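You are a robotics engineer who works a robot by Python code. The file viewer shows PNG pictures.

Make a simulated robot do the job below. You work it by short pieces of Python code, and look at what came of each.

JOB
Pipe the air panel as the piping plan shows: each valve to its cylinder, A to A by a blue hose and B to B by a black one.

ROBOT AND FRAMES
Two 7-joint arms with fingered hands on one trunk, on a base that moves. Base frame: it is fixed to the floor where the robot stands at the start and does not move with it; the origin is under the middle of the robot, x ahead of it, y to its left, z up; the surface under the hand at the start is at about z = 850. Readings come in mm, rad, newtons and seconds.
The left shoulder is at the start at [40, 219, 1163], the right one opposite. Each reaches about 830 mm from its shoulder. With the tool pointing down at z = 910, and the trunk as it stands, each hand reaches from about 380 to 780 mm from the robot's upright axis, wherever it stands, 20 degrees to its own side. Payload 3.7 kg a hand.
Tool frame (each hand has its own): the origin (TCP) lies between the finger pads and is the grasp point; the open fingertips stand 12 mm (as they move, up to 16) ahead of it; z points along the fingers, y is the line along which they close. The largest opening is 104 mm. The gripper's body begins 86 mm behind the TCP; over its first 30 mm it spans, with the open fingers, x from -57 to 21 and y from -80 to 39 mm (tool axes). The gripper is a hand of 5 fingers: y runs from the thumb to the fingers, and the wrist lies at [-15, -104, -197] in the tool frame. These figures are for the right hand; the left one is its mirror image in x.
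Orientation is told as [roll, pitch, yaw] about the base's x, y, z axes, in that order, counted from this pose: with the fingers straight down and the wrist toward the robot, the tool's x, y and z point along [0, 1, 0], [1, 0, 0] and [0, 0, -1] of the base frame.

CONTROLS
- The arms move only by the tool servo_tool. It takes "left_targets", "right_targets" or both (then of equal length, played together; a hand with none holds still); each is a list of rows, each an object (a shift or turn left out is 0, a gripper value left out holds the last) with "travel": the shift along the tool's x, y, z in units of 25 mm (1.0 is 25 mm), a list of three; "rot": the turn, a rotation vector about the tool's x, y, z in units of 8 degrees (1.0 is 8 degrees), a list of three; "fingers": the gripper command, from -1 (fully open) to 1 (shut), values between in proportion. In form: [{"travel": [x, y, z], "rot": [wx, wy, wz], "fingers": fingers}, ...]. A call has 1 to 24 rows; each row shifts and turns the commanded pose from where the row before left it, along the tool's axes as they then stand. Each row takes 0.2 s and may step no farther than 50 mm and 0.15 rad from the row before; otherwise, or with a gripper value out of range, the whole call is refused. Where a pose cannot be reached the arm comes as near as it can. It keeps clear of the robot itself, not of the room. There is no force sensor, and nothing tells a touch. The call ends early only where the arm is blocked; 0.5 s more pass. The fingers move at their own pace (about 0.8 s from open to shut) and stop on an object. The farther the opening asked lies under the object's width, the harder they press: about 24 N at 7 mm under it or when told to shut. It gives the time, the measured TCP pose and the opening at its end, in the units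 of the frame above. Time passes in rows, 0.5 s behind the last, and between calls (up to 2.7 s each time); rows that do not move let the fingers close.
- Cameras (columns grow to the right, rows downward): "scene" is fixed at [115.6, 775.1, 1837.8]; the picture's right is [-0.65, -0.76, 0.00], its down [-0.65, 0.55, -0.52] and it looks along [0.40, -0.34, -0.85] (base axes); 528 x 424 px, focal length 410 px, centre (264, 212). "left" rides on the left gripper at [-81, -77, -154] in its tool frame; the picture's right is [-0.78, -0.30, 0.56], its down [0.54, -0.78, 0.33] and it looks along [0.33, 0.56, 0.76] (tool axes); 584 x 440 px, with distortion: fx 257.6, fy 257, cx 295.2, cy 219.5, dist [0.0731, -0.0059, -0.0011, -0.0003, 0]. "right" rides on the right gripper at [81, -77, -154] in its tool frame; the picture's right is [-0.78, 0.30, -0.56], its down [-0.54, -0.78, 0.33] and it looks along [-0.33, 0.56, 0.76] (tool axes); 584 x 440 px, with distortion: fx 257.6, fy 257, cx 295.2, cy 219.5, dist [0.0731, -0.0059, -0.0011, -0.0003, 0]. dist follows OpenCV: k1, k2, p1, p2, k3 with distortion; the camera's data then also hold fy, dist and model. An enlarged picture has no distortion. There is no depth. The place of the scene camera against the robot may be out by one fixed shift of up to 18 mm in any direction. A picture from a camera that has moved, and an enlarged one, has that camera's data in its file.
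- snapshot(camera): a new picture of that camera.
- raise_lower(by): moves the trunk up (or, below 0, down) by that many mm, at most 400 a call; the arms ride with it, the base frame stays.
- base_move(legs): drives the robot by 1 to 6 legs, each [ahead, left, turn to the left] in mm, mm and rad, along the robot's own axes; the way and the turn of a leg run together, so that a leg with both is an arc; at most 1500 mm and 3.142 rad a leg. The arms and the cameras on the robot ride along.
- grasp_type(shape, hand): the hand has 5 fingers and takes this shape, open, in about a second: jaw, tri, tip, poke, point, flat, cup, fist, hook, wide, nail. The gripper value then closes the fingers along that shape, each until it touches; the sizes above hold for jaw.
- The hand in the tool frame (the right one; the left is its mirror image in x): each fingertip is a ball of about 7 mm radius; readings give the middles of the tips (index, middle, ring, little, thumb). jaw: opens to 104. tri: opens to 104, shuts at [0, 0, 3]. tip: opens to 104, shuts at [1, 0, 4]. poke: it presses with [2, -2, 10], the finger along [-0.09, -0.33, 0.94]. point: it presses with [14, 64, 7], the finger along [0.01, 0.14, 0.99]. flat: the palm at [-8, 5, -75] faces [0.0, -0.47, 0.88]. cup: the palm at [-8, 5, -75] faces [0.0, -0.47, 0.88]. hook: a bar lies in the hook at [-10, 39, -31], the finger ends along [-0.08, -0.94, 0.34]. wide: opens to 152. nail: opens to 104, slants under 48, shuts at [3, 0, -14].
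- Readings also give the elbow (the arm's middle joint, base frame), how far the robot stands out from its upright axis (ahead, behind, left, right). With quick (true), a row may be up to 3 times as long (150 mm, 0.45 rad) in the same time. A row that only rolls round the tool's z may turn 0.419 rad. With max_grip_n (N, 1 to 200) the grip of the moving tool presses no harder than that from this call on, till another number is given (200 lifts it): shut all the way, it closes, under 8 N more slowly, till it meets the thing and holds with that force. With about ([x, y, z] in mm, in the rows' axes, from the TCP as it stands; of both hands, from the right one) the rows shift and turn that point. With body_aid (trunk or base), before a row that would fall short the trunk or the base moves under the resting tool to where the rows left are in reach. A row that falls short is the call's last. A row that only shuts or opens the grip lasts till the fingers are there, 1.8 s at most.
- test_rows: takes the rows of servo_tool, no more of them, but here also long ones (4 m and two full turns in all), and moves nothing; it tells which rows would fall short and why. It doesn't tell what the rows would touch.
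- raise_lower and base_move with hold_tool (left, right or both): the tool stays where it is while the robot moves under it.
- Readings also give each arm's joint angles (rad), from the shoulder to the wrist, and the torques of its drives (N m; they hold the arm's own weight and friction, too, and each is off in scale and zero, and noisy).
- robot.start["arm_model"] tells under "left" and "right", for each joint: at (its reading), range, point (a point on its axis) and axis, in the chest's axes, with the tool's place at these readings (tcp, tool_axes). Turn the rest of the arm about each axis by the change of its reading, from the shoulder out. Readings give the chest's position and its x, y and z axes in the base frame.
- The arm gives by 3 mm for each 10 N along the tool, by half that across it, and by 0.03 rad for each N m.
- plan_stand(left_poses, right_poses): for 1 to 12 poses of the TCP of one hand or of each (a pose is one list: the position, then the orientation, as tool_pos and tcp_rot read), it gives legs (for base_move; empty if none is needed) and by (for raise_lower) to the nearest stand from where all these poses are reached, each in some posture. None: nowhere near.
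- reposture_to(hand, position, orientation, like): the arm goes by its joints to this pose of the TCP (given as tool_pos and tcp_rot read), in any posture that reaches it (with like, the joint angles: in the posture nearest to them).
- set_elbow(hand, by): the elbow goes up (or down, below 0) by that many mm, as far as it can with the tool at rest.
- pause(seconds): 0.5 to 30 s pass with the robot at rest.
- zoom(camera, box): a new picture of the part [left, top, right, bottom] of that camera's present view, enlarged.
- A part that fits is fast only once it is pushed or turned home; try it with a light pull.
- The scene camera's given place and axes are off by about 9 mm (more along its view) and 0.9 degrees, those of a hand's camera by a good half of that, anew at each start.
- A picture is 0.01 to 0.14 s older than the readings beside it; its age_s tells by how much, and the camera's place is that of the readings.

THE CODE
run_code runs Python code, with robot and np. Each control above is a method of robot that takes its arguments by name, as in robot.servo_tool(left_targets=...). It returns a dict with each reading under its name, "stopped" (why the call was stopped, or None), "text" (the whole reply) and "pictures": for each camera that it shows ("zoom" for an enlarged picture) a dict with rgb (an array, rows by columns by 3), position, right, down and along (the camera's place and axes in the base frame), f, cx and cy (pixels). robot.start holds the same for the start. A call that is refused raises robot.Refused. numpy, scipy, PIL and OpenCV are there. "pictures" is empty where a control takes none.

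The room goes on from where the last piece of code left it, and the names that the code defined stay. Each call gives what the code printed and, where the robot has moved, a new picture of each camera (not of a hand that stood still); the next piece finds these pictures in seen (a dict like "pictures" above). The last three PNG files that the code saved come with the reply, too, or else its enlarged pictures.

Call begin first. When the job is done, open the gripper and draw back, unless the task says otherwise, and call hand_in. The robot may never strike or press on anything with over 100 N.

Request:
begin()

```text
The code runs in /workdir/runs/start0.
time: 0.0
left_tool_pos: [409.8, 391.4, 1156.1]
left_tcp_rot: [-0.002, -0.001, 0.003]
left_grip_width: 103.6
left_shape: jaw
left_fingertips: [[-5.8, 58.1, 3.1], [11.4, 58.7, 3.3], [28.8, 60.5, -0.4], [42.8, 57.0, -19.1], [0.7, -58.6, 2.1]]
left_joint angles: [0.044, 1.831, 0.44, 1.955, 1.705, -1.328, 0.499]
left_joint torques: [6.72, 12.08, 5.12, -2.18, -0.38, 0.71, -0.04]
left_elbow: [51.8, 526.1, 1255.1]
right_tool_pos: [426.4, -7.1, 1174.7]
right_tcp_rot: [0.001, 0.002, -0.001]
right_grip_width: 103.7
right_shape: jaw
right_fingertips: [[6.4, 57.7, 3.2], [-11.9, 58.9, 3.7], [-27.8, 59.0, 0.6], [-43.4, 57.5, -19.7], [-0.2, -59.4, 2.0]]
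right_joint angles: [1.965, 0.332, -1.286, 1.843, -1.752, 1.822, -1.686]
right_joint torques: [15.56, 0.83, 4.86, -3.96, -0.78, -0.16, 0.09]
right_elbow: [319.5, -303.2, 1288.2]
trunk travel left (down, up): [-400.0, 71.0]
robot x, y, heading: [-1.6, 0.1, 0.001]
stands out: [503.0, 344.0, 598.0, 365.0]
chest position: [2.4, 1.5, 1162.5]
chest axes: [[1.0, 0.0, -0.0014], [0.0, 1.0, -0.0017], [0.0014, 0.0017, 1.0]]
at 0 s; pictures: scene, right, left
```

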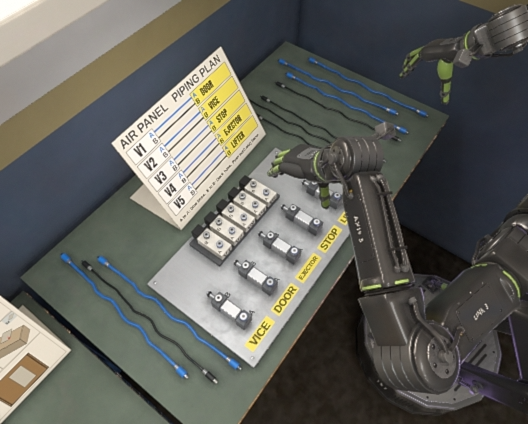

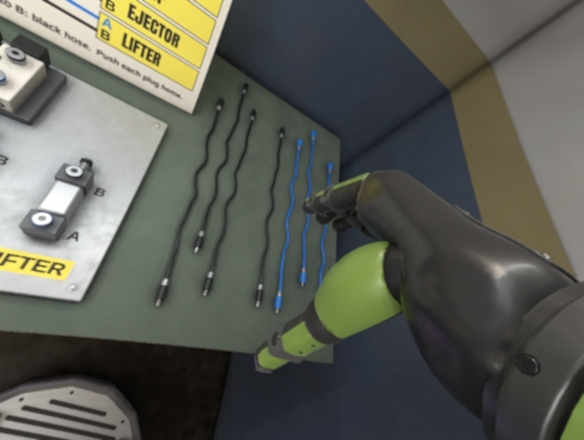

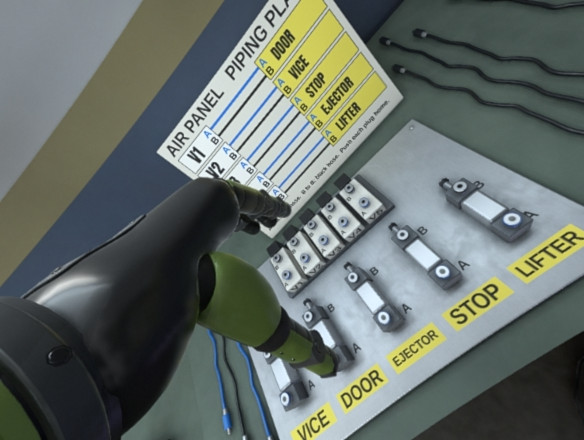

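```python
import json
print(robot.start.keys())
for k,v in robot.start['pictures'].items():
    print(k,{a:(b if a!='rgb' else b.shape) for a,b in v.items()})
print(robot.start['arm_model'])
z1=robot.zoom(camera='scene',box=[100,40,290,230])
z2=robot.zoom(camera='scene',box=[180,160,340,340])
z3=robot.zoom(camera='left',box=[250,160,410,310])
```

```text
dict_keys(['stopped', 'text', 'time', 'left_tool_pos', 'left_tcp_rot', 'left_grip_width', 'left_shape', 'left_fingertips', 'left_joint angles', 'left_joint torques', 'left_elbow', 'right_tool_pos', 'right_tcp_rot', 'right_grip_width', 'right_shape', 'right_fingertips', 'right_joint angles', 'right_joint torques', 'right_elbow', 'trunk travel left (down, up)', 'robot x, y, heading', 'stands out', 'chest position', 'chest axes', 'pictures', 'arm_model'])
scene {'position': array([ 115.6,  775.1, 1837.8]), 'right': array([-0.6475, -0.7621,  0.    ]), 'down': array([-0.6491,  0.5515, -0.524 ]), 'along': array([ 0.3993, -0.3393, -0.8517]), 'f': 409.9, 'cx': 264.0, 'cy': 212.0, 'age_s': 0.045, 'rgb': (424, 528, 3)}
right {'position': array([ 350.3,   75. , 1330. ]), 'right': array([ 0.2976, -0.7758,  0.5564]), 'down': array([-0.7758, -0.5361, -0.3326]), 'along': array([ 0.5563, -0.3327, -0.7615]), 'f': 257.6, 'cx': 295.2, 'cy': 219.5, 'fy': 257.0, 'dist': array([ 0.0731, -0.0059, -0.0011, -0.0003,  0.    ]), 'model': 'radial', 'age_s': 0.041, 'rgb': (440, 584, 3)}
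left {'position': array([ 331.2,  310.1, 1310.8]), 'right': array([-0.2954, -0.7771, -0.5558]), 'down': array([-0.7775,  0.5336, -0.3328]), 'along': array([ 0.5553,  0.3338, -0.7618]), 'f': 257.6, 'cx': 295.2, 'cy': 219.5, 'fy': 257.0, 'dist': array([ 0.0731, -0.0059, -0.0011, -0.0003,  0.    ]), 'model': 'radial', 'age_s': 0.035, 'rgb': (440, 584, 3)}
{'left': {'at': [0.04294, 1.83068, 0.44, 1.95547, 1.70484, -1.32785, 0.49969], 'range': [[-1.15192, 2.96706], [-0.40143, 2.56563], [-2.56563, 2.56563], [0.03491, 2.51327], [-2.86234, 2.86234], [-2.00713, 2.00713], [-3.00197, 3.00197]], 'point': [[38.4, 148.6, 0.9], [38.4, 217.1, 1.0], [37.3, 309.0, 25.6], [52.5, 521.3, 92.0], [136.3, 494.8, 130.3], [300.5, 402.3, 194.2], [333.7, 402.5, 150.4]], 'axis': [[0.0, -1.0, -0.0017], [0.999, -0.0001, 0.0443], [0.0114, -0.966, -0.2585], [0.4642, 0.234, -0.8542], [-0.8252, 0.4648, -0.3211], [-0.381, -0.8776, -0.2911], [-0.6034, -0.0026, 0.7974]], 'slides': [False, False, False, False, False, False, False], 'tcp': [405.4, 387.9, -2.8], 'tool_axes': [[-0.0013, 1.0, 0.0022], [1.0, 0.0013, 0.002], [0.002, 0.0022, -1.0]]}, 'right': {'at': [1.96611, 0.33144, -1.28701, 1.84342, -1.75161, 1.82212, -1.68581], 'range': [[-1.15192, 2.96706], [-0.40143, 2.56563], [-2.56563, 2.56563], [0.03491, 2.51327], [-2.86234, 2.86234], [-2.00713, 2.00713], [-3.00197, 3.00197]], 'point': [[38.4, -152.6, 0.4], [38.4, -221.2, 0.3], [121.4, -252.2, 35.0], [318.6, -306.4, 123.6], [330.7, -217.8, 157.8], [318.4, -26.4, 211.2], [351.6, -26.2, 167.3]], 'axis': [[0.0, -1.0, -0.0017], [0.3863, 0.0016, -0.9224], [0.8722, -0.3261, 0.3647], [-0.4549, -0.2662, 0.8498], [-0.0615, 0.9614, 0.2683], [-0.7921, 0.1166, -0.5991], [0.6035, 0.0025, -0.7974]], 'slides': [False, False, False, False, False, False, False], 'tcp': [423.3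, -10.7, 14.2], 'tool_axes': [[0.0, 1.0, 0.003], [1.0, 0.0, 0.0021], [0.0021, 0.003, -1.0]]}}
at 0 s; pictures: 002_zoom.png, 003_zoom.png, 004_zoom.png
```

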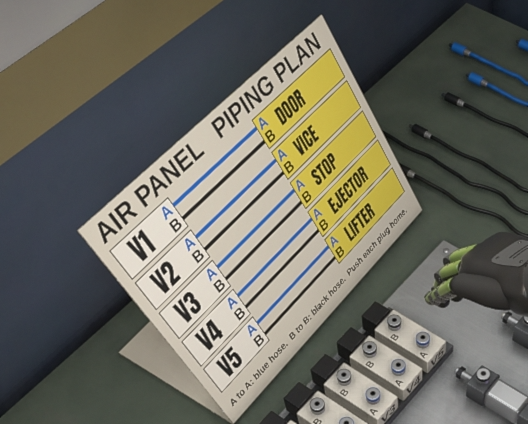

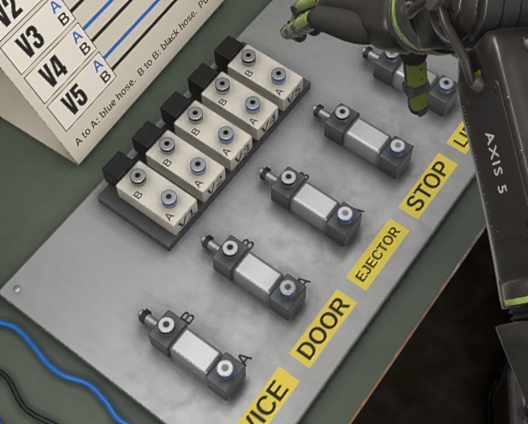

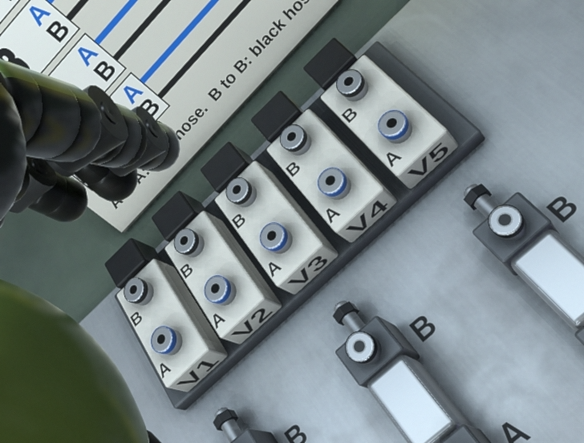

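```python
z1=robot.zoom(camera='scene',box=[40,230,260,400])
z2=robot.zoom(camera='right',box=[140,70,360,330])
z3=robot.zoom(camera='right',box=[145,230,305,330])
```

```text
at 0 s; pictures: 005_zoom.png, 006_zoom.png, 007_zoom.png
```

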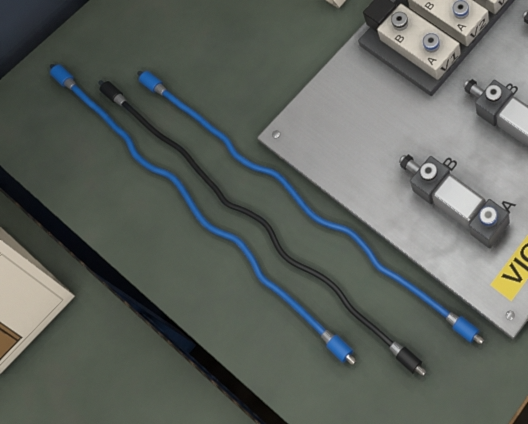

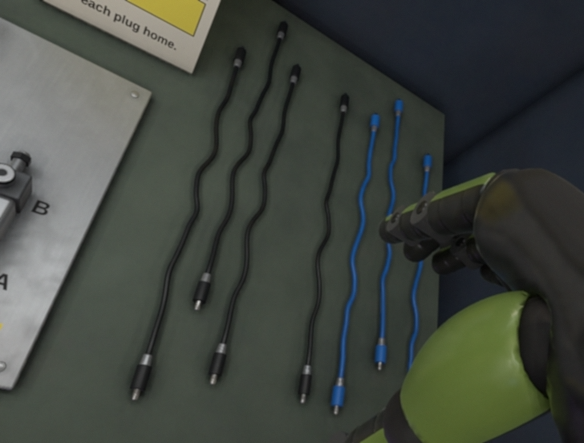

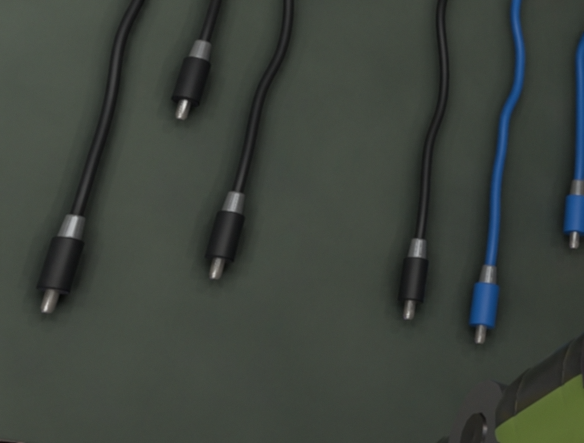

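```python
import time, cv2, os
from PIL import Image
from scipy.spatial.transform import Rotation as Rot
from scipy.optimize import least_squares
np.set_printoptions(precision=2,suppress=True,linewidth=160)
R0=np.array([[0,1,0],[1,0,0],[0,0,-1.]])
def rpy2R(r): return Rot.from_euler('xyz',r).as_matrix()@R0
def R2rpy(R): return Rot.from_matrix(R@R0.T).as_euler('xyz')
def ray(pic,u,v):
    fy=pic.get('fy',pic['f'])
    K=np.array([[pic['f'],0,pic['cx']],[0,fy,pic['cy']],[0,0,1.]])
    d=pic.get('dist',None)
    d=np.zeros(5) if d is None else np.array(d,float)
    x,y=cv2.undistortPoints(np.array([[[u,v]]],float),K,d)[0,0]
    r=x*pic['right']+y*pic['down']+pic['along']
    return np.array(pic['position'],float),r/np.linalg.norm(r)
def onz(pic,u,v,z):
    o,r=ray(pic,u,v); return o+r*(z-o[2])/r[2]
def tri(rays):
    A=np.zeros((3,3));b=np.zeros(3)
    for o,r in rays:
        M=np.eye(3)-np.outer(r,r);A+=M;b+=M@o
    p=np.linalg.solve(A,b)
    return p,[float(np.linalg.norm(np.cross(p-o,r))) for o,r in rays]
P=robot.start['pictures']
print({a:(b if a!='rgb' else b.shape) for a,b in z3['pictures']['zoom'].items()})
print(z3.keys())
# lifter A, B ; plate screw
print(tri([ray(P['right'],41,218),ray(P['left'],512,219)]))
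print(tri([ray(P['right'],73,171),ray(P['left'],460,186)]))
print(tri([ray(P['right'],157,126),ray(P['left'],412,126),ray(P['scene'],277,153)]))
for n,(u,v) in dict(V1B=(287,258),V1A=(295,276),V2A=(310,259),V5B=(346,183),V5A=(358,194),stopB=(404,234),stopA=(443,271),ejB=(349,278),ejA=(384,316)).items():
    print(n,onz(P['left'],u,v,890))
for n,(u,v) in dict(viceB=(230,258),viceA=(243,312),b1n=(187,377),b1f=(62,256),k1n=(216,382),k1f=(83,262),b2n=(241,368),b2f=(98,258),t1=(22,277),t2=(288,41),t3=(448,115)).items():
    print(n,onz(P['scene'],u,v,855))
for n,(u,v) in dict(k1n=(158,306),k1f=(220,98),k2n=(196,252),k2f=(245,83),k3n=(204,296),k3f=(253,110),k4n=(257,306),k4f=(282,127),b1n=(277,312),b1f=(300,139),b2n=(302,286),b2f=(314,130),b3f=(330,162)).items():
    print(n,onz(P['right'],u,v,855))
```

```text
{'position': array([ 350.3,   75. , 1330. ]), 'right': array([ 0.3 , -0.78,  0.56]), 'down': array([-0.78, -0.54, -0.33]), 'along': array([ 0.56, -0.33, -0.76]), 'f': 961.0, 'cx': 547.3, 'cy': -2.3, 'age_s': 0.041, 'rgb': (443, 584, 3)}
dict_keys(['stopped', 'text', '3.73 times; it has an f, cx and cy of its own', 'pictures'])
(array([444.16, 208.79, 892.61]), [2.855899937635805, 2.8558999376357543])
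(array([517.39, 225.2 , 894.04]), [2.275971022699075, 2.2759710226990455])
(array([709.04, 208.47, 841.18]), [5.754981295453954, 7.984306736295018, 10.983973186071344])
V1B [568.84 542.43 890.  ]
V1A [525.41 537.75 890.  ]
V2A [539.92 494.96 890.  ]
V5B [641.31 364.14 890.  ]
V5A [604.17 355.23 890.  ]
stopB [492.72 326.48 890.  ]
stopA [418.95 311.21 890.  ]
ejB [471.69 439.65 890.  ]
ejA [397.02 414.98 890.  ]
viceB [525.95 543.9  855.  ]
viceA [390.63 608.84 855.  ]
b1n [355.74 799.02 855.  ]
b1f [817.79 878.44 855.  ]
k1n [304.91 755.49 855.  ]
k1f [766.11 844.33 855.  ]
b2n [291.94 694.08 855.  ]
b2f [751.02 808.8  855.  ]
t1 [829.1  983.36 855.  ]
t2 [1096.97 -178.04  855.  ]
t3 [ 469.78 -321.43  855.  ]
k1n [410.59  31.49 855.  ]
k1f [864.49 159.6  855.  ]
k2n [512.18  26.09 855.  ]
k2f [967.   138.68 855.  ]
k3n [451.62 -23.96 855.  ]
k3f [906.64  86.48 855.  ]
k4n [ 476.57 -122.92  855.  ]
k4f [928.81   2.51 855.  ]
b1n [ 483.92 -167.75  855.  ]
b1f [938.97 -57.33 855.  ]
b2n [ 558.07 -205.28  855.  ]
b2f [1012.22  -84.72  855.  ]
b3f [ 946.37 -171.29  855.  ]
at 0 s; pictures: none, as the robot has not moved
```

```python
S={'last':robot.start}
def upd(r):
    if 'left_tool_pos' in r: S['last']=r
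    return r
def pose(h):
    r=S['last']; return np.array(r[h+'_tool_pos'],float), rpy2R(r[h+'_tcp_rot'])
def mkrows(p0,R_0,wps,step=40.,rstep=0.13):
    rows=[];p,R=p0.copy(),R_0.copy()
    for w in wps:
        p1,R1=np.array(w[0],float),w[1]
        st=w[2] if len(w)>2 and w[2] else step
        rv=Rot.from_matrix(R.T@R1).as_rotvec()
        n=max(1,int(np.ceil(np.linalg.norm(p1-p)/st)),int(np.ceil(np.linalg.norm(rv)/rstep)))
        dR=Rot.from_rotvec(rv/n).as_matrix();dp=(p1-p)/n
        for i in range(n):
            rows.append({'travel':(R.T@dp/25).tolist(),'rot':(np.degrees(rv/n)/8).tolist()})
            R=R@dR;p=p+dp
    return rows
def play(h,rows,**kw):
    r=None
    for i in range(0,len(rows),24):
        r=upd(robot.servo_tool(**{h+'_targets':rows[i:i+24]},**kw))
        if r['stopped']:
            print('STOPPED',r['stopped']);break
    return r
def err(h,p,R):
    p0,R_0=pose(h); return np.array(p)-p0, np.degrees(Rot.from_matrix(R@R_0.T).as_rotvec())
def go(h,p,R=None,step=40.,rstep=0.13,via=(),quiet=False,**kw):
    p0,R_0=pose(h)
    if R is None:R=R_0
    r=play(h,mkrows(p0,R_0,list(via)+[(p,R)],step,rstep),**kw)
    e=err(h,p,R)
    if not quiet: print(h,'at',pose(h)[0],'err',e[0],e[1],'w',r[h+'_grip_width'])
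    return r
def test(h,wps):
    p0,R_0=pose(h)
    r=robot.test_rows(**{h+'_targets':mkrows(p0,R_0,wps,step=1e4,rstep=3)})
    return r['text']
def save(name,img): Image.fromarray(np.ascontiguousarray(img)).save(name)
def snap(c): return robot.snapshot(camera=c)['pictures'][c]
def zoom(c,box): return robot.zoom(camera=c,box=[float(b) for b in box])['pictures']['zoom']
r=upd(robot.grasp_type(shape='tip',hand='left'))
r=upd(robot.grasp_type(shape='tri',hand='right'))
print(r['text'])
def grip(h,f,**kw):
    r=upd(robot.servo_tool(**{h+'_targets':[{'fingers':float(f)}]},**kw)); return r
r=grip('left',0.7); r=grip('right',0.7)
print(r['text'])
a=zoom('scene',[255,130,355,210]);b=zoom('scene',[390,30,490,110]);c=zoom('left',[180,150,400,330])
```

```text
time: 1.8
left_tool_pos: [409.7, 391.1, 1155.7]
left_tcp_rot: [-0.002, 0.001, 0.003]
left_grip_width: 104.3
left_shape: tip
left_fingertips: [[0.4, 58.2, 2.1], [9.0, -3.3, -46.8], [24.8, -6.4, -54.9], [36.6, -8.0, -62.9], [0.4, -60.1, 2.9]]
left_joint angles: [0.042, 1.831, 0.44, 1.957, 1.705, -1.328, 0.501]
left_joint torques: [6.15, 12.46, 5.35, -2.73, -0.32, 0.67, -0.05]
left_elbow: [52.3, 522.9, 1253.1]
right_tool_pos: [426.3, -7.4, 1174.7]
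right_tcp_rot: [0.0, 0.004, -0.001]
right_grip_width: 102.0
right_shape: tri
right_fingertips: [[8.4, 57.5, 3.5], [-8.9, 58.6, 4.5], [-25.0, -8.2, -51.2], [-35.9, -8.8, -55.9], [-0.2, -59.4, 2.0]]
right_joint angles: [1.967, 0.332, -1.286, 1.843, -1.751, 1.824, -1.686]
right_joint torques: [15.36, 0.3, 4.35, -3.6, -0.79, -0.13, 0.09]
right_elbow: [319.5, -303.2, 1288.2]
trunk travel left (down, up): [-400.0, 71.0]
robot x, y, heading: [-1.6, 0.1, 0.001]
stands out: [502.0, 344.0, 598.0, 365.0]
chest position: [2.3, 1.5, 1162.5]
chest axes: [[1.0, 0.0, -0.0013], [0.0, 1.0, -0.0017], [0.0013, 0.0017, 1.0]]
time: 7.0
left_tool_pos: [407.8, 389.9, 1157.6]
left_tcp_rot: [-0.002, 0.001, 0.003]
left_grip_width: 14.7
left_shape: tip
left_fingertips: [[0.4, 14.3, 4.6], [9.0, -3.3, -46.8], [25.2, -7.1, -56.0], [36.6, -8.0, -62.9], [0.2, -15.0, 2.5]]
left_joint angles: [0.044, 1.834, 0.442, 1.957, 1.71, -1.33, 0.503]
left_joint torques: [6.23, 12.29, 5.54, -2.71, -0.27, 0.65, -0.11]
left_elbow: [54.4, 522.7, 1255.4]
right_tool_pos: [426.5, -8.9, 1175.5]
right_tcp_rot: [0.0, 0.004, -0.001]
right_grip_width: 16.2
right_shape: tri
right_fingertips: [[9.2, 14.5, 4.3], [-7.2, 15.1, 3.3], [-25.1, -7.4, -55.5], [-37.5, -8.0, -61.8], [0.5, -15.8, 2.5]]
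right_joint angles: [1.969, 0.335, -1.285, 1.845, -1.747, 1.826, -1.688]
right_joint torques: [15.81, 0.76, 4.75, -3.71, -0.67, -0.13, 0.04]
right_elbow: [319.1, -305.1, 1285.6]
right joints allow a turn about the tool's z of: [1.745, -1.047]
trunk travel left (down, up): [-400.0, 71.0]
robot x, y, heading: [-1.6, 0.1, 0.001]
stands out: [480.0, 344.0, 598.0, 367.0]
chest position: [2.4, 1.5, 1162.5]
chest axes: [[1.0, 0.0, -0.0014], [0.0, 1.0, -0.0017], [0.0014, 0.0017, 1.0]]
at 7 s; pictures: scene, right, left, 012_zoom.png, 013_zoom.png, 014_zoom.png
```

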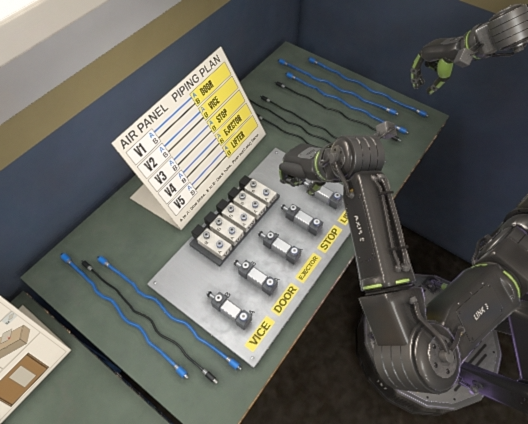

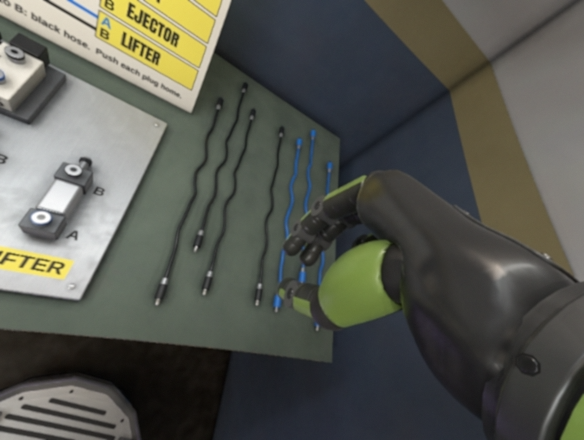

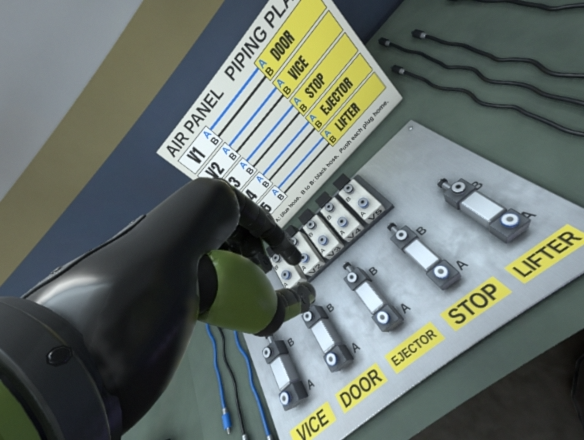

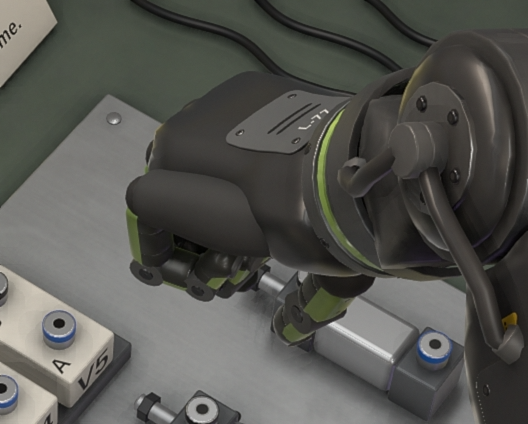

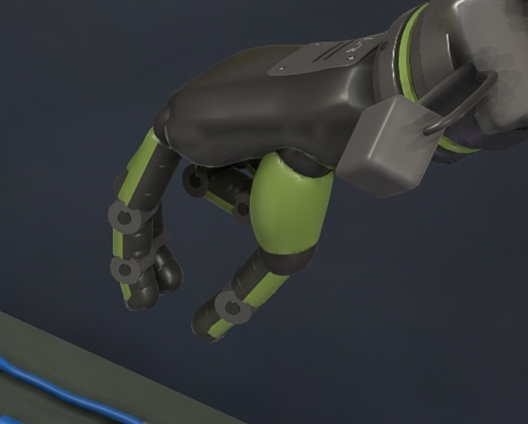

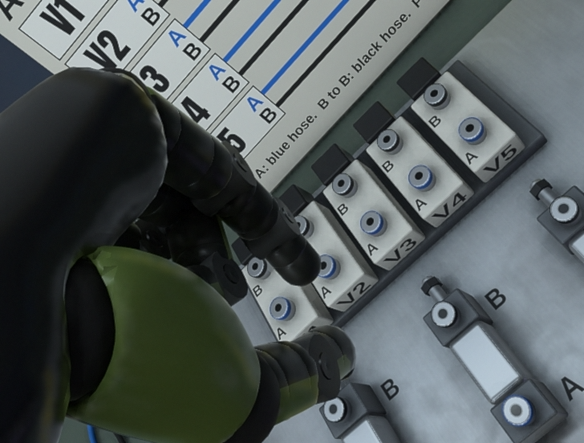

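```python
AM=robot.start['arm_model']
def fk(h,q,pts=False):
    m=AM[h];R=np.eye(3);t=np.zeros(3);js=[];ax=[]
    for i in range(7):
        a=np.array(m['axis'][i]);a=a/np.linalg.norm(a);p=np.array(m['point'][i])
        js.append(R@p+t);ax.append(R@a)
        Ri=Rot.from_rotvec(a*(q[i]-m['at'][i])).as_matrix()
        t=t+R@(p-Ri@p);R=R@Ri
    p=R@np.array(m['tcp'])+t;Rt=R@np.array(m['tool_axes']).T
    return (p,Rt,np.array(js),np.array(ax)) if pts else (p,Rt)
def chest():
    r=S['last'];return np.array(r['chest position']),np.array(r['chest axes']).T
def ik(h,p,R,q0,ch=None,iters=60,margin=0.05):
    c,C=ch if ch is not None else chest()
    p=C.T@(np.array(p)-c);R=C.T@R
    lo,hi=np.array(AM[h]['range']).T;lo=lo+margin;hi=hi-margin
    q=np.clip(np.array(q0,float),lo,hi)
    for it in range(iters):
        pt,Rt,js,ax=fk(h,q,True)
        e=np.r_[(p-pt)/300,Rot.from_matrix(R@Rt.T).as_rotvec()]
        if np.linalg.norm(e)<1e-3:return q,True
        J=np.vstack([np.cross(ax,pt-js).T/300,ax.T])
        dq=J.T@np.linalg.solve(J@J.T+0.003*np.eye(6),e)
        fr=~(((q<=lo)&(dq<0))|((q>=hi)&(dq>0)))
        if not fr.all():
            J=J*fr;dq=J.T@np.linalg.solve(J@J.T+0.003*np.eye(6),e)
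        q=np.clip(q+dq*min(1,0.5/max(1e-9,np.abs(dq).max())),lo,hi)
    return q,False
def proj(pic,p):
    d=np.array(p,float)-pic['position']
    x,y,z=d@pic['right'],d@pic['down'],d@pic['along']
    x,y=x/z,y/z
    if pic.get('dist') is not None:
        k1,k2,p1,p2,k3=pic['dist'];r2=x*x+y*y;f=1+k1*r2+k2*r2*r2
        x,y=x*f+2*p1*x*y+p2*(r2+2*x*x),y*f+p1*(r2+2*y*y)+2*p2*x*y
    return np.array([pic['f']*x+pic['cx'],pic.get('fy',pic['f'])*y+pic['cy']])
for h in('left','right'):
    c,C=chest();p,R=fk(h,S['last'][h+'_joint angles']);print(C@p+c,pose(h)[0])
t=time.time()
go('left',[430,520,1020],rpy2R([0,0,0.2]))
print(time.time()-t);t=time.time()
a=snap('left');print(time.time()-t);t=time.time()
z=zoom('left',[330,150,430,225]);print(time.time()-t)
print(S['last']['text'])
```

```text
[ 406.84  387.98 1159.55] [ 407.8  389.9 1157.6]
[ 424.88  -10.99 1177.4 ] [ 426.5   -8.9 1175.5]
left at [ 429.5  520.3 1020.4] err [ 0.5 -0.3 -0.4] [ 0.01 -0.06  0.06] w 14.8
1.0941622257232666
1.0354197025299072
0.6931114196777344
time: 8.6
left_tool_pos: [429.5, 520.3, 1020.4]
left_tcp_rot: [0.0, 0.001, 0.199]
left_grip_width: 14.8
left_shape: tip
left_fingertips: [[0.4, 14.3, 4.6], [9.0, -3.3, -46.8], [25.2, -7.1, -56.0], [36.6, -8.0, -62.9], [-0.2, -15.9, 3.0]]
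left_joint angles: [0.014, 1.312, 0.417, 1.803, 1.19, -1.424, 0.298]
left_joint torques: [6.3, 15.36, 5.77, 1.85, -0.29, 0.69, -0.05]
left_elbow: [60.1, 529.5, 1091.1]
right_tool_pos: [426.0, -9.4, 1175.7]
right_tcp_rot: [0.001, 0.004, -0.001]
right_grip_width: 16.2
right_shape: tri
right_fingertips: [[9.2, 14.5, 4.3], [-7.2, 15.1, 3.3], [-25.1, -7.4, -55.5], [-37.5, -8.0, -61.8], [0.5, -15.8, 2.5]]
right_joint angles: [1.969, 0.337, -1.283, 1.848, -1.747, 1.826, -1.686]
right_joint torques: [14.74, 0.66, 4.38, -3.68, -0.73, -0.07, 0.1]
right_elbow: [320.2, -308.7, 1287.4]
left joints allow a turn about the tool's z of: [1.571, -3.142]
trunk travel left (down, up): [-400.0, 71.0]
robot x, y, heading: [-1.6, 0.1, 0.001]
stands out: [480.0, 344.0, 591.0, 367.0]
chest position: [2.4, 1.6, 1162.5]
chest axes: [[1.0, 0.0, -0.0014], [0.0, 1.0, -0.0018], [0.0014, 0.0018, 1.0]]
at 9 s; pictures: scene, left, 018_zoom.png
```

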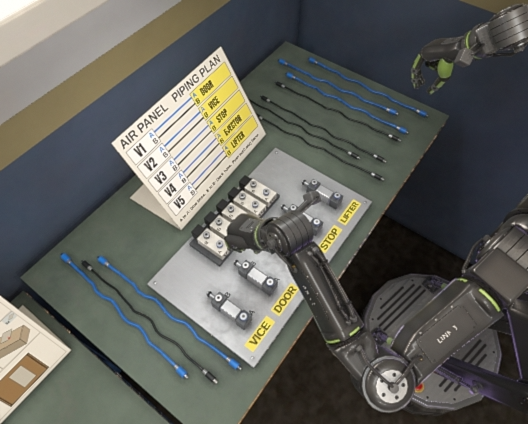

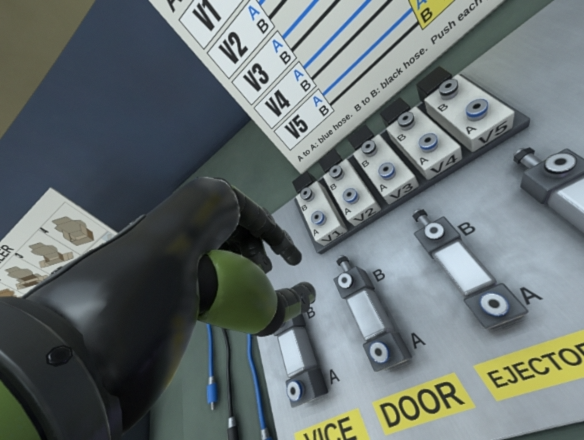

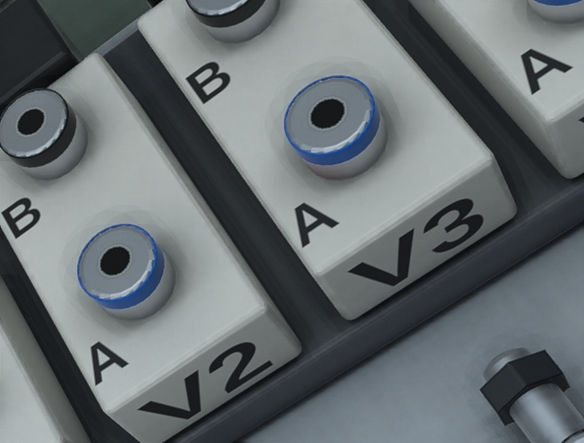

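```python
p,e=tri([ray(P['left'],346,183),ray(a,449,86)]);print(p,e)
p2,e=tri([ray(P['left'],349,278),ray(a,434,231)]);print(p2,e)
p3,e=tri([ray(P['left'],384,316),ray(a,494,303)]);print(p3,e)
PORT={}
for n,(u,v) in dict(V1B=(306,194),V1A=(318,217),V2B=(335,173),V2A=(350,195),V3B=(368,147),V3A=(387,170),V4B=(405,119),V4A=(428,141),V5B=(449,86),V5A=(476,107)).items():
    PORT[n]=onz(a,u,v,p[2])
for n,(u,v) in dict(doorB=(344,280),doorA=(379,351),ejB=(434,231),ejA=(494,303),stopB=(560,162),viceA=(293,389)).items():
    PORT[n]=onz(a,u,v,p2[2])
for n,(u,v) in dict(viceB=(270,357),stopA=(443,271),liftA=(512,219),liftB=(460,186)).items():
    PORT[n]=onz(P['left'],u,v,p2[2])
for n in PORT:print(n,PORT[n])
def mark(pic,pts,s=1,col=(255,0,0)):
    im=np.ascontiguousarray(pic['rgb']).copy()
    if s!=1: im=cv2.resize(im,None,fx=s,fy=s,interpolation=cv2.INTER_CUBIC)
    for q in pts:
        u,v=proj(pic,q) if len(q)==3 else q
        cv2.drawMarker(im,(int(round(u*s)),int(round(v*s))),col,cv2.MARKER_CROSS,9,1)
    return im
save('m1.png',mark(a,PORT.values(),2));save('m2.png',mark(P['left'],PORT.values(),2));save('m3.png',mark(P['scene'],PORT.values(),2))
```

```text
[627.41 360.48 899.99] [5.6203638350233, 5.620363835023348]
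[459.29 429.65 921.72] [1.718877385331397, 1.718877385331461]
[394.65 413.06 898.63] [1.0413315709845588, 1.041331570984569]
V1B [574.96 558.48 899.99]
V1A [532.29 547.56 899.99]
V2B [584.86 509.93 899.99]
V2A [542.98 498.68 899.99]
V3B [597.91 459.61 899.99]
V3A [553.44 448.64 899.99]
V4B [609.18 410.13 899.99]
V4A [565.16 399.75 899.99]
V5B [620.3  359.3  899.99]
V5A [577.04 350.55 899.99]
doorB [437.56 523.76 921.72]
doorA [370.93 507.68 921.72]
ejB [457.48 429.58 921.72]
ejA [391.68 414.25 921.72]
stopB [479.   336.1  921.72]
viceA [350.6  602.55 921.72]
viceB [408.4  613.41 921.72]
stopA [412.33 311.13 921.72]
liftA [433.56 215.79 921.72]
liftB [502.71 230.83 921.72]
at 9 s; pictures: m1.png, m2.png, m3.png
```

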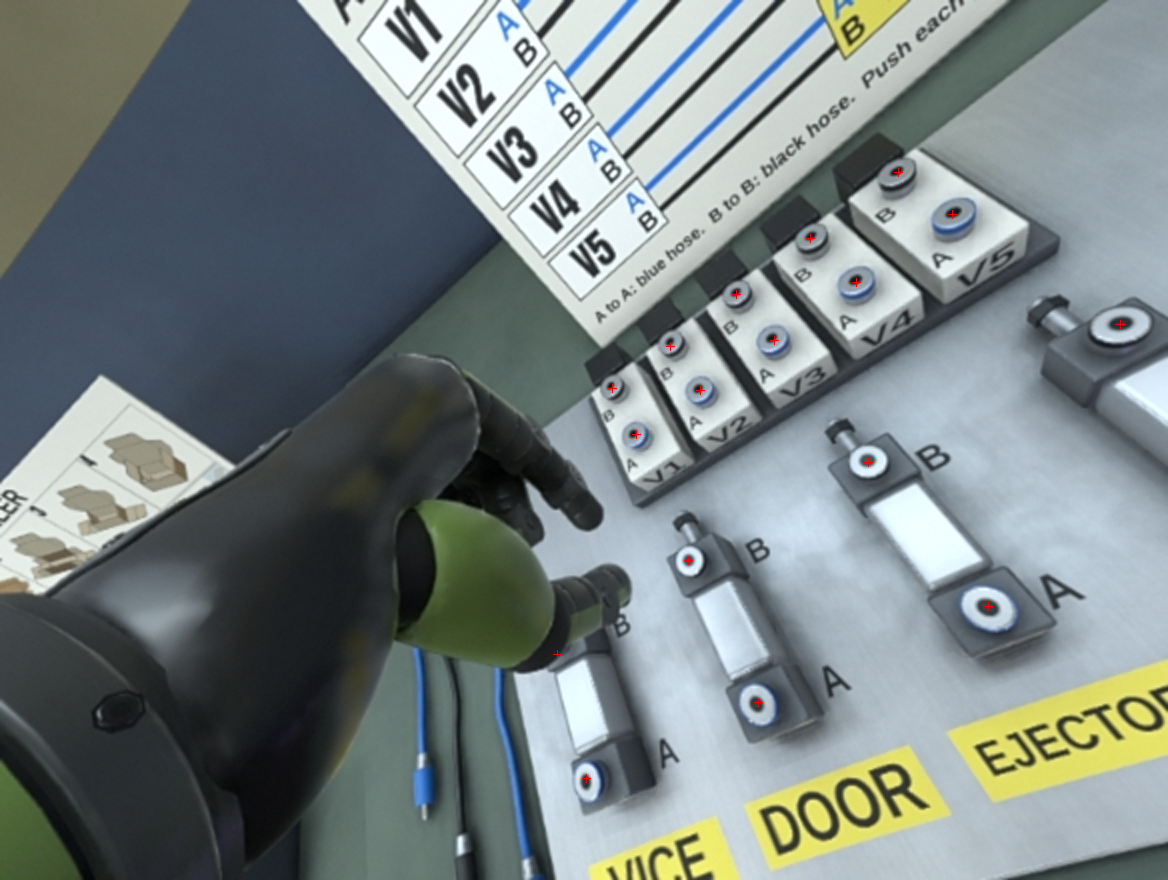

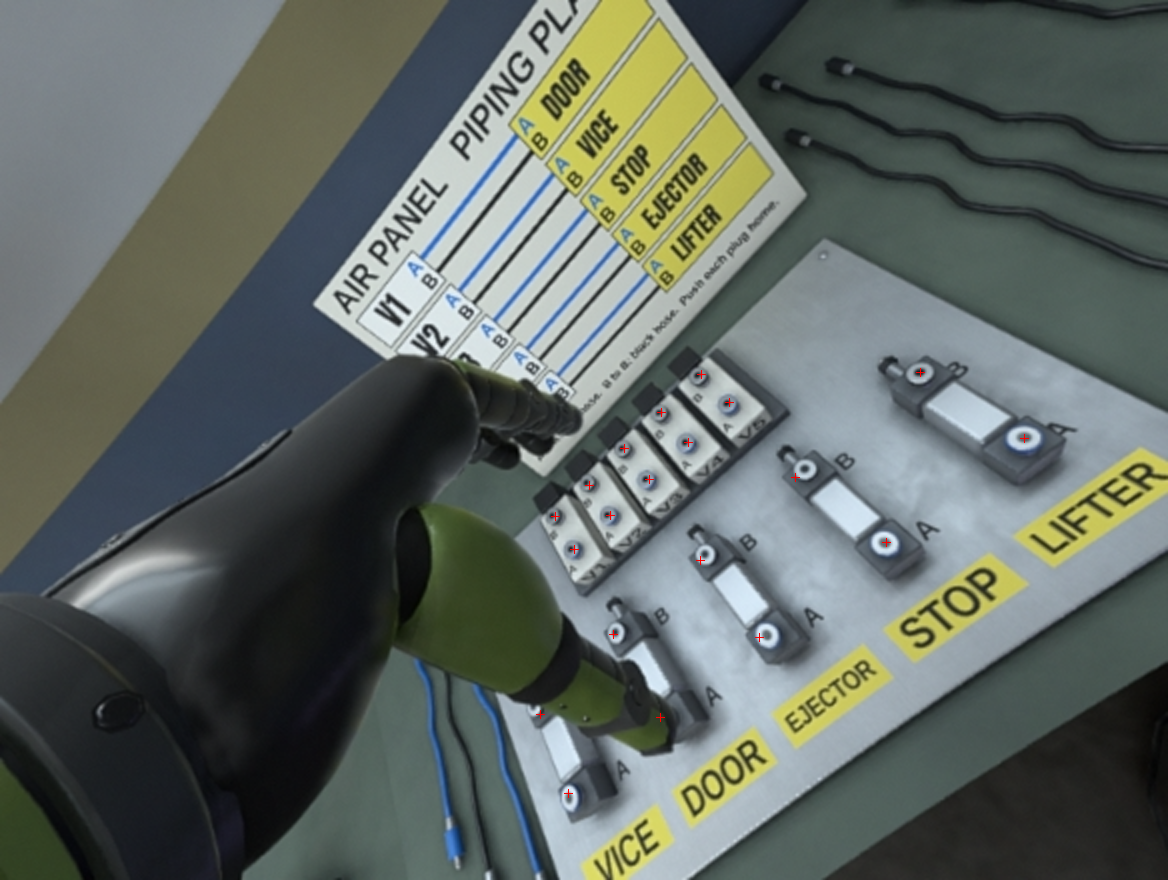

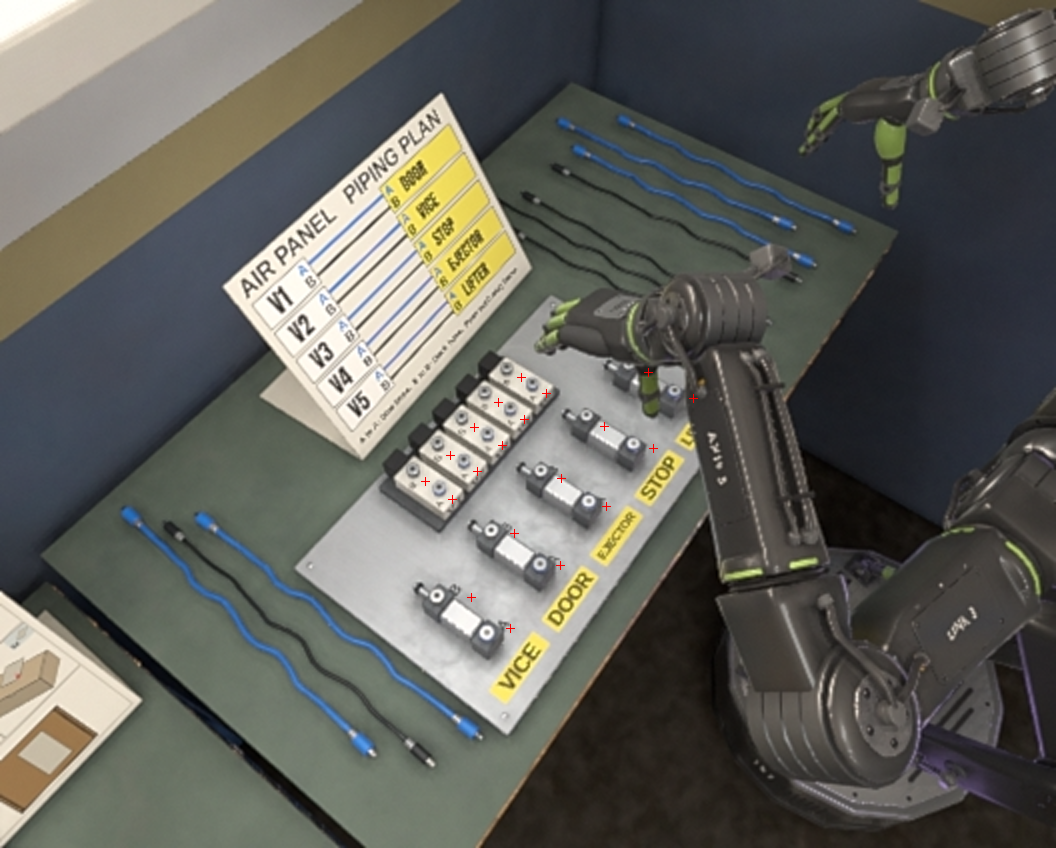

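```python
for n,(u,v) in dict(doorB=(344,280),doorA=(379,351),ejB=(434,231),ejA=(494,303),stopB=(560,162),viceA=(293,389)).items():
    PORT[n]=onz(a,u,v,897)
for n,(u,v) in dict(viceB=(267,354),stopA=(443,271),liftA=(512,219),liftB=(460,186)).items():
    PORT[n]=onz(P['left'],u,v,897)
def find_hole(pic,p,search=14.,d=7.):
    # dark ellipse inside a bright disc near the projection of p
    g=pic['rgb'].astype(np.float32).mean(2);g=cv2.GaussianBlur(g,(0,0),0.7)
    dist=(np.array(p)-pic['position'])@pic['along'];s=pic['f']/dist
    u0,v0=proj(pic,p)
    vd=(np.array(p)-pic['position']);vd/=np.linalg.norm(vd)
    th=np.linspace(0,2*np.pi,24,endpoint=False)
    ring=lambda r:np.array([proj(pic,np.array(p)+r*np.array([np.cos(t),np.sin(t),0]))-[u0,v0] for t in th])
    rin,rout=ring(1.5),ring(5.6)
    A0=cv2.contourArea(ring(d/2).astype(np.float32))
    best=None
    for thr in (35,50,70,95):
        n,lab,st,cen=cv2.connectedComponentsWithStats((g<thr).astype(np.uint8))
        for i in range(1,n):
            if not 0.45*A0<st[i,4]<1.7*A0: continue
            c=cen[i]
            if np.hypot(c[0]-u0,c[1]-v0)>search*s: continue
            o=(c+rout).round().astype(int);ii=(c+rin).round().astype(int)
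            if o.min()<0 or o[:,0].max()>=g.shape[1] or o[:,1].max()>=g.shape[0]:continue
            vo=g[o[:,1],o[:,0]];vi=g[ii[:,1],ii[:,0]]
            if vo.min()<vi.max()+25 or vo.min()<0.6*np.median(vo):continue
            mid=(np.median(vo)+np.median(vi))/2
            m=np.zeros(g.shape,np.uint8);cv2.fillPoly(m,[o.astype(np.int32)],1)
            w=np.clip((mid-g)/(np.median(vo)-np.median(vi))*3+0.5,0,1)*m
            yy,xx=np.nonzero(w);ww=w[yy,xx]
            c=np.array([xx@ww,yy@ww])/ww.sum()
            dd=np.hypot(c[0]-u0,c[1]-v0)
            if best is None or dd<best[0]-1:best=(dd,c,d*np.sqrt(ww.sum()/A0))
    return best
OBS=[]
def strip(pic):return {k:v for k,v in pic.items() if k!='rgb'}
def survey(cam,names=None,bw=190,search=14.,show=None):
    full=snap(cam);H,W=full['rgb'].shape[:2];bh=bw*H/W
    todo={}
    for n in (names or PORT):
        if (PORT[n]-full['position'])@full['along']<50:continue
        uv=proj(full,PORT[n])
        if 12<uv[0]<W-12 and 12<uv[1]<H-12: todo[n]=uv
    got=[];vid=S['vid']=S.get('vid',0)+1
    while todo:
        n0=min(todo,key=lambda n:todo[n][0]);m=bw*0.14
        cands=[]
        for fy in (0,0.25,0.5,0.75,1):
            l=todo[n0][0]-m;t_=todo[n0][1]-m-fy*(bh-2*m)
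            cands.append([n for n in todo if l+m-1<=todo[n][0]<=l+bw-m+1 and t_+m-1<=todo[n][1]<=t_+bh-m+1])
        grp=max(cands,key=len);uv=np.array([todo[n] for n in grp]);c=(uv.min(0)+uv.max(0))/2
        l=np.clip(c[0]-bw/2,0,W-bw);t_=np.clip(c[1]-bh/2,0,H-bh)
        z=zoom(cam,[l,t_,l+bw,t_+bh]);pts=[]
        for n in grp:
            b=find_hole(z,PORT[n],search);del todo[n]
            if b is not None:
                OBS.append(dict(cam=cam,view=vid,name=n,uv=b[1],pic=strip(z),dia=b[2],tcp=pose(cam) if cam!='scene' else None));got.append(n);pts.append(b[1])
        if show: save(show+'.png',mark(z,pts))
    print(cam,vid,len(got),got)
survey('left',show='s1')
print([round(o['dia'],2) for o in OBS])
for i,(p,r) in enumerate([([400,420,1030],[0,0,-0.3]),([480,330,1020],[-0.3,0,-0.5]),([430,600,1010],[-0.6,0,-0.3]),([470,480,1000],[-0.75,0,0.2])]):
    print(test('left',[(p,rpy2R(r))])[:200])
```

```text
left 1 16 ['doorA', 'viceA', 'V1B', 'V1A', 'V2B', 'V2A', 'V3B', 'V3A', 'V4A', 'doorB', 'ejB', 'V4B', 'V5B', 'V5A', 'ejA', 'stopB']
[np.float32(6.71), np.float32(6.88), np.float32(6.27), np.float32(6.39), np.float32(6.35), np.float32(6.44), np.float32(6.37), np.float32(6.43), np.float32(6.41), np.float32(6.87), np.float32(6.91), np.float32(6.34), np.float32(6.29), np.float32(6.39), np.float32(6.94), np.float32(6.62)]
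every row is in reach
left fingertips at the last pose, as now bent (base frame): [[414.0, 417.0, 1026.0], [399.0, 431.0, 1077.0], [401.0, 447.0, 1086.0], [403.0, 457.0, 1092.0], [385.0, 426.0, 1027.0
every row is in reach
left fingertips at the last pose, as now bent (base frame): [[492.0, 323.0, 1016.0], [488.0, 352.0, 1062.0], [494.0, 370.0, 1066.0], [499.0, 381.0, 1069.0], [466.0, 338.0, 1017.0
left hand would fall short: row 1 (row 1: the arm is stretched; short by 4.0 mm and 0.035 rad; no clear posture reaches the last pose from here; it does with the base 71.0 mm ahead and 71.0 to the lef
every row is in reach
left fingertips at the last pose, as now bent (base frame): [[485.0, 481.0, 997.0], [459.0, 518.0, 1028.0], [453.0, 535.0, 1024.0], [449.0, 546.0, 1021.0], [455.0, 476.0, 998.0]]
at 9 s; pictures: scene, s1.png
```

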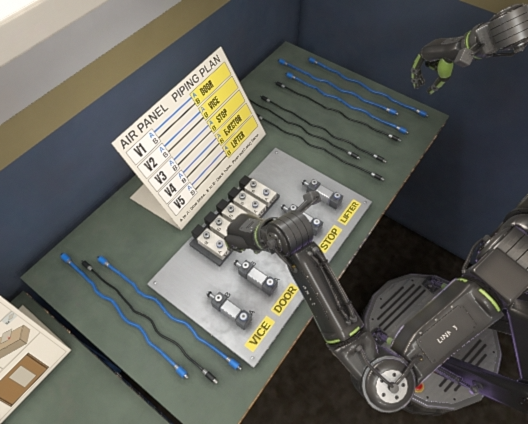

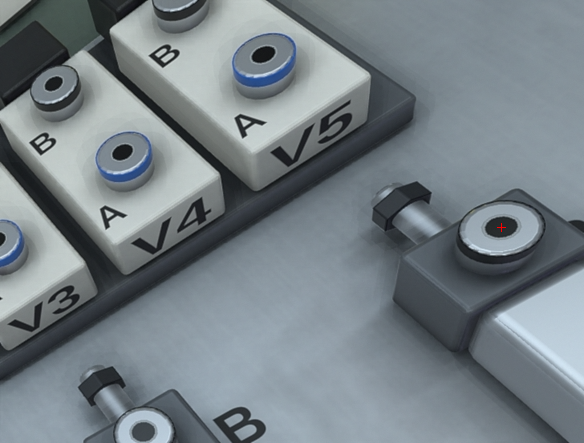

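```python
for i,(p,r) in enumerate([([470,480,1010],[-0.75,0,0.2]),([430,540,1020],[-0.6,0,-0.3]),([400,420,1030],[0,0,-0.3]),([480,330,1020],[-0.3,0,-0.5]),([470,330,1020],[0,0,0.6]),([500,480,1020],[-0.3,0.25,-0.9])]):
    tx=test('left',[(p,rpy2R(r))])
    if not tx.startswith('every'): print('skip',i,tx[:150]);continue
    go('left',p,rpy2R(r));survey('left',search=18)
```

```text
left at [ 470.2  480.3 1011.5] err [-0.2 -0.3 -1.5] [0.11 0.02 0.29] w 14.8
left 2 13 ['doorB', 'V3B', 'V3A', 'V4B', 'V4A', 'ejB', 'ejA', 'stopA', 'V5B', 'V5A', 'stopB', 'liftB', 'liftA']
left at [ 429.9  540.1 1017.9] err [ 0.1 -0.1  2.1] [-0.19  0.18 -0.4 ] w 14.8
left 3 14 ['doorA', 'viceB', 'V3B', 'V3A', 'V4B', 'V4A', 'V5A', 'ejB', 'V5B', 'stopB', 'stopA', 'liftB', 'ejA', 'liftA']
left at [ 399.9  421.2 1030.4] err [ 0.1 -1.2 -0.4] [0.09 0.09 0.34] w 14.8
left 4 12 ['V4B', 'V4A', 'ejB', 'stopB', 'doorA', 'viceB', 'ejA', 'V5B', 'V5A', 'stopA', 'liftA', 'liftB']
left at [ 481.6  327.9 1019.1] err [-1.6  2.1  0.9] [-0.21 -0.02 -0.23] w 14.8
left 5 7 ['V2A', 'V3A', 'stopB', 'ejB', 'stopA', 'liftA', 'liftB']
left at [ 470.5  332.8 1021. ] err [-0.5 -2.8 -1. ] [ 0.16 -0.24 -0.17] w 14.8
left 6 12 ['doorA', 'ejA', 'V2B', 'V3B', 'V3A', 'V4B', 'V4A', 'V5B', 'V5A', 'stopB', 'stopA', 'liftA']
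left at [ 499.9  478.4 1019.6] err [0.1 1.6 0.4] [0.25 0.06 0.09] w 14.8
left 7 12 ['V2A', 'ejB', 'V4A', 'V5B', 'V5A', 'stopB', 'doorB', 'stopA', 'liftA', 'liftB', 'ejA', 'doorA']
at 21 s; pictures: scene, left, 077_zoom.png, 078_zoom.png, 079_zoom.png
```

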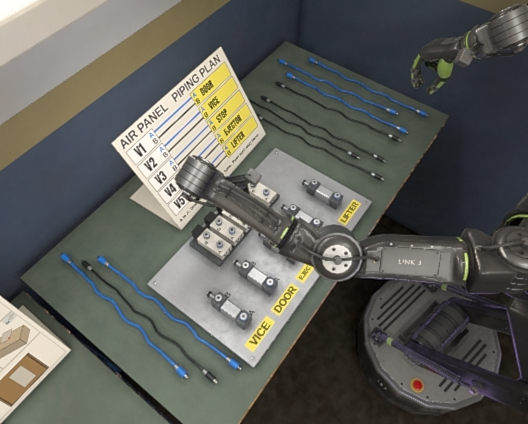

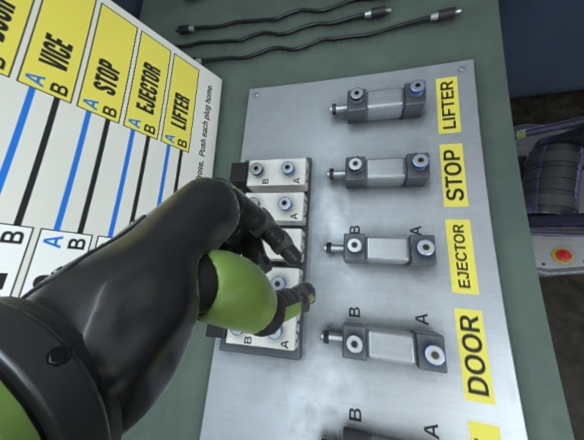

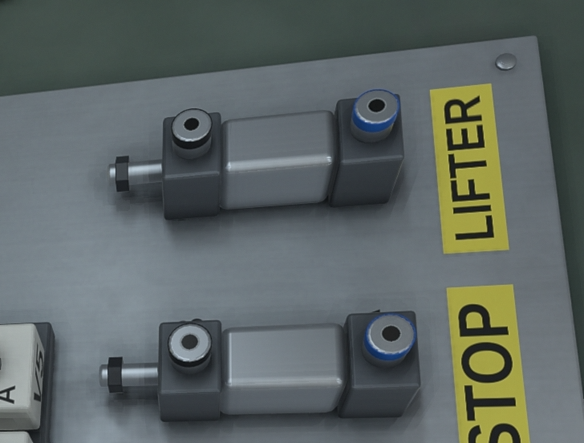

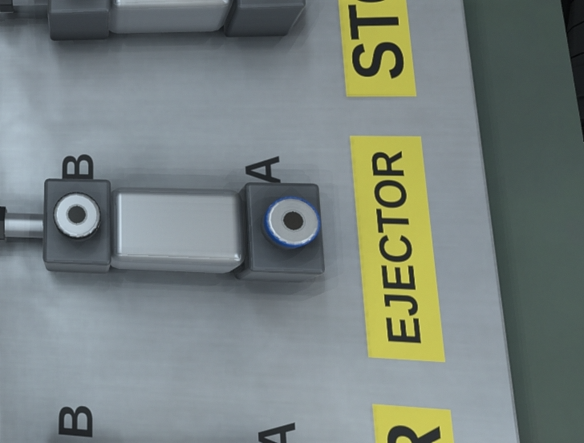

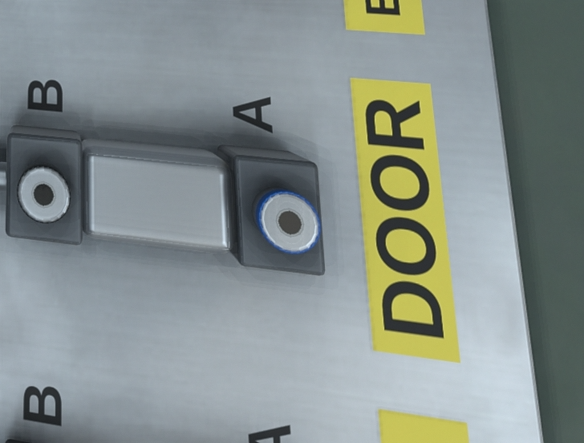

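```python
go('left',[330,620,1150],rpy2R([0,0,0.2]))
r=upd(robot.grasp_type(shape='tip',hand='right'));grip('right',0.7)
for i,(p,r) in enumerate([([450,150,1060],[0,0,0.6]),([470,200,1020],[0.5,0,0.6]),([430,250,1030],[0.3,0,1.1]),([480,250,1020],[0.75,0,0.7]),([440,200,1050],[0.3,-0.3,1.4]),([420,120,1020],[0.6,0,1.0])]):
    tx=test('right',[(p,rpy2R(r))])
    if not tx.startswith('every'): print('skip',i,tx[:250]);continue
    go('right',p,rpy2R(r));survey('right',search=18)
```

```text
left at [ 330.1  619.2 1152.3] err [-0.1  0.8 -2.3] [-0.17 -0.03  0.23] w 14.8
right at [ 451.9  148.2 1060.6] err [-1.9  1.8 -0.6] [ 0.02 -0.13 -0.11] w 16.9
right 8 14 ['V2B', 'V2A', 'V3A', 'ejB', 'ejA', 'V4B', 'V4A', 'V5B', 'V5A', 'stopB', 'stopA', 'liftA', 'liftB', 'V3B']
right at [ 470.6  200.7 1021. ] err [-0.6 -0.7 -1. ] [-0.07  0.3  -0.11] w 16.9
right 9 20 ['doorB', 'doorA', 'ejA', 'viceA', 'V1B', 'V1A', 'V2B', 'V2A', 'ejB', 'viceB', 'stopA', 'liftA', 'liftB', 'V3A', 'V4B', 'V4A', 'V5B', 'V5A', 'stopB', 'V3B']
right at [ 429.2  250.8 1029.6] err [ 0.8 -0.8  0.4] [-0.08 -0.02  0.17] w 16.9
right 10 10 ['V1B', 'V1A', 'V2A', 'doorB', 'viceB', 'V3B', 'V3A', 'ejB', 'liftA', 'V2B']
right at [ 480.9  250.2 1019.6] err [-0.9 -0.2  0.4] [ 0.14 -0.26  0.11] w 16.9
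right 11 17 ['V1B', 'V1A', 'V2A', 'doorB', 'doorA', 'ejB', 'viceA', 'viceB', 'V3B', 'V3A', 'V4B', 'V4A', 'ejA', 'stopA', 'liftA', 'V2B', 'stopB']
skip 4 right hand would fall short: row 1 (row 1: joint 7 at its end (1 is at the shoulder); short by 34.0 mm and 0.384 rad; another posture of the arm reaches the last pose; with body_aid the robot looks for a place from which the rows are in reach)
right 
right at [ 417.6  120.4 1019.8] err [ 2.4 -0.4  0.2] [ 0.2   0.21 -0.  ] w 16.9
right 12 14 ['V1B', 'V1A', 'V2B', 'V2A', 'V3A', 'V4A', 'doorB', 'ejB', 'stopB', 'V3B', 'V4B', 'V5A', 'viceB', 'V5B']
at 34 s; pictures: scene, right, left, 119_zoom.png, 120_zoom.png, 121_zoom.png
```

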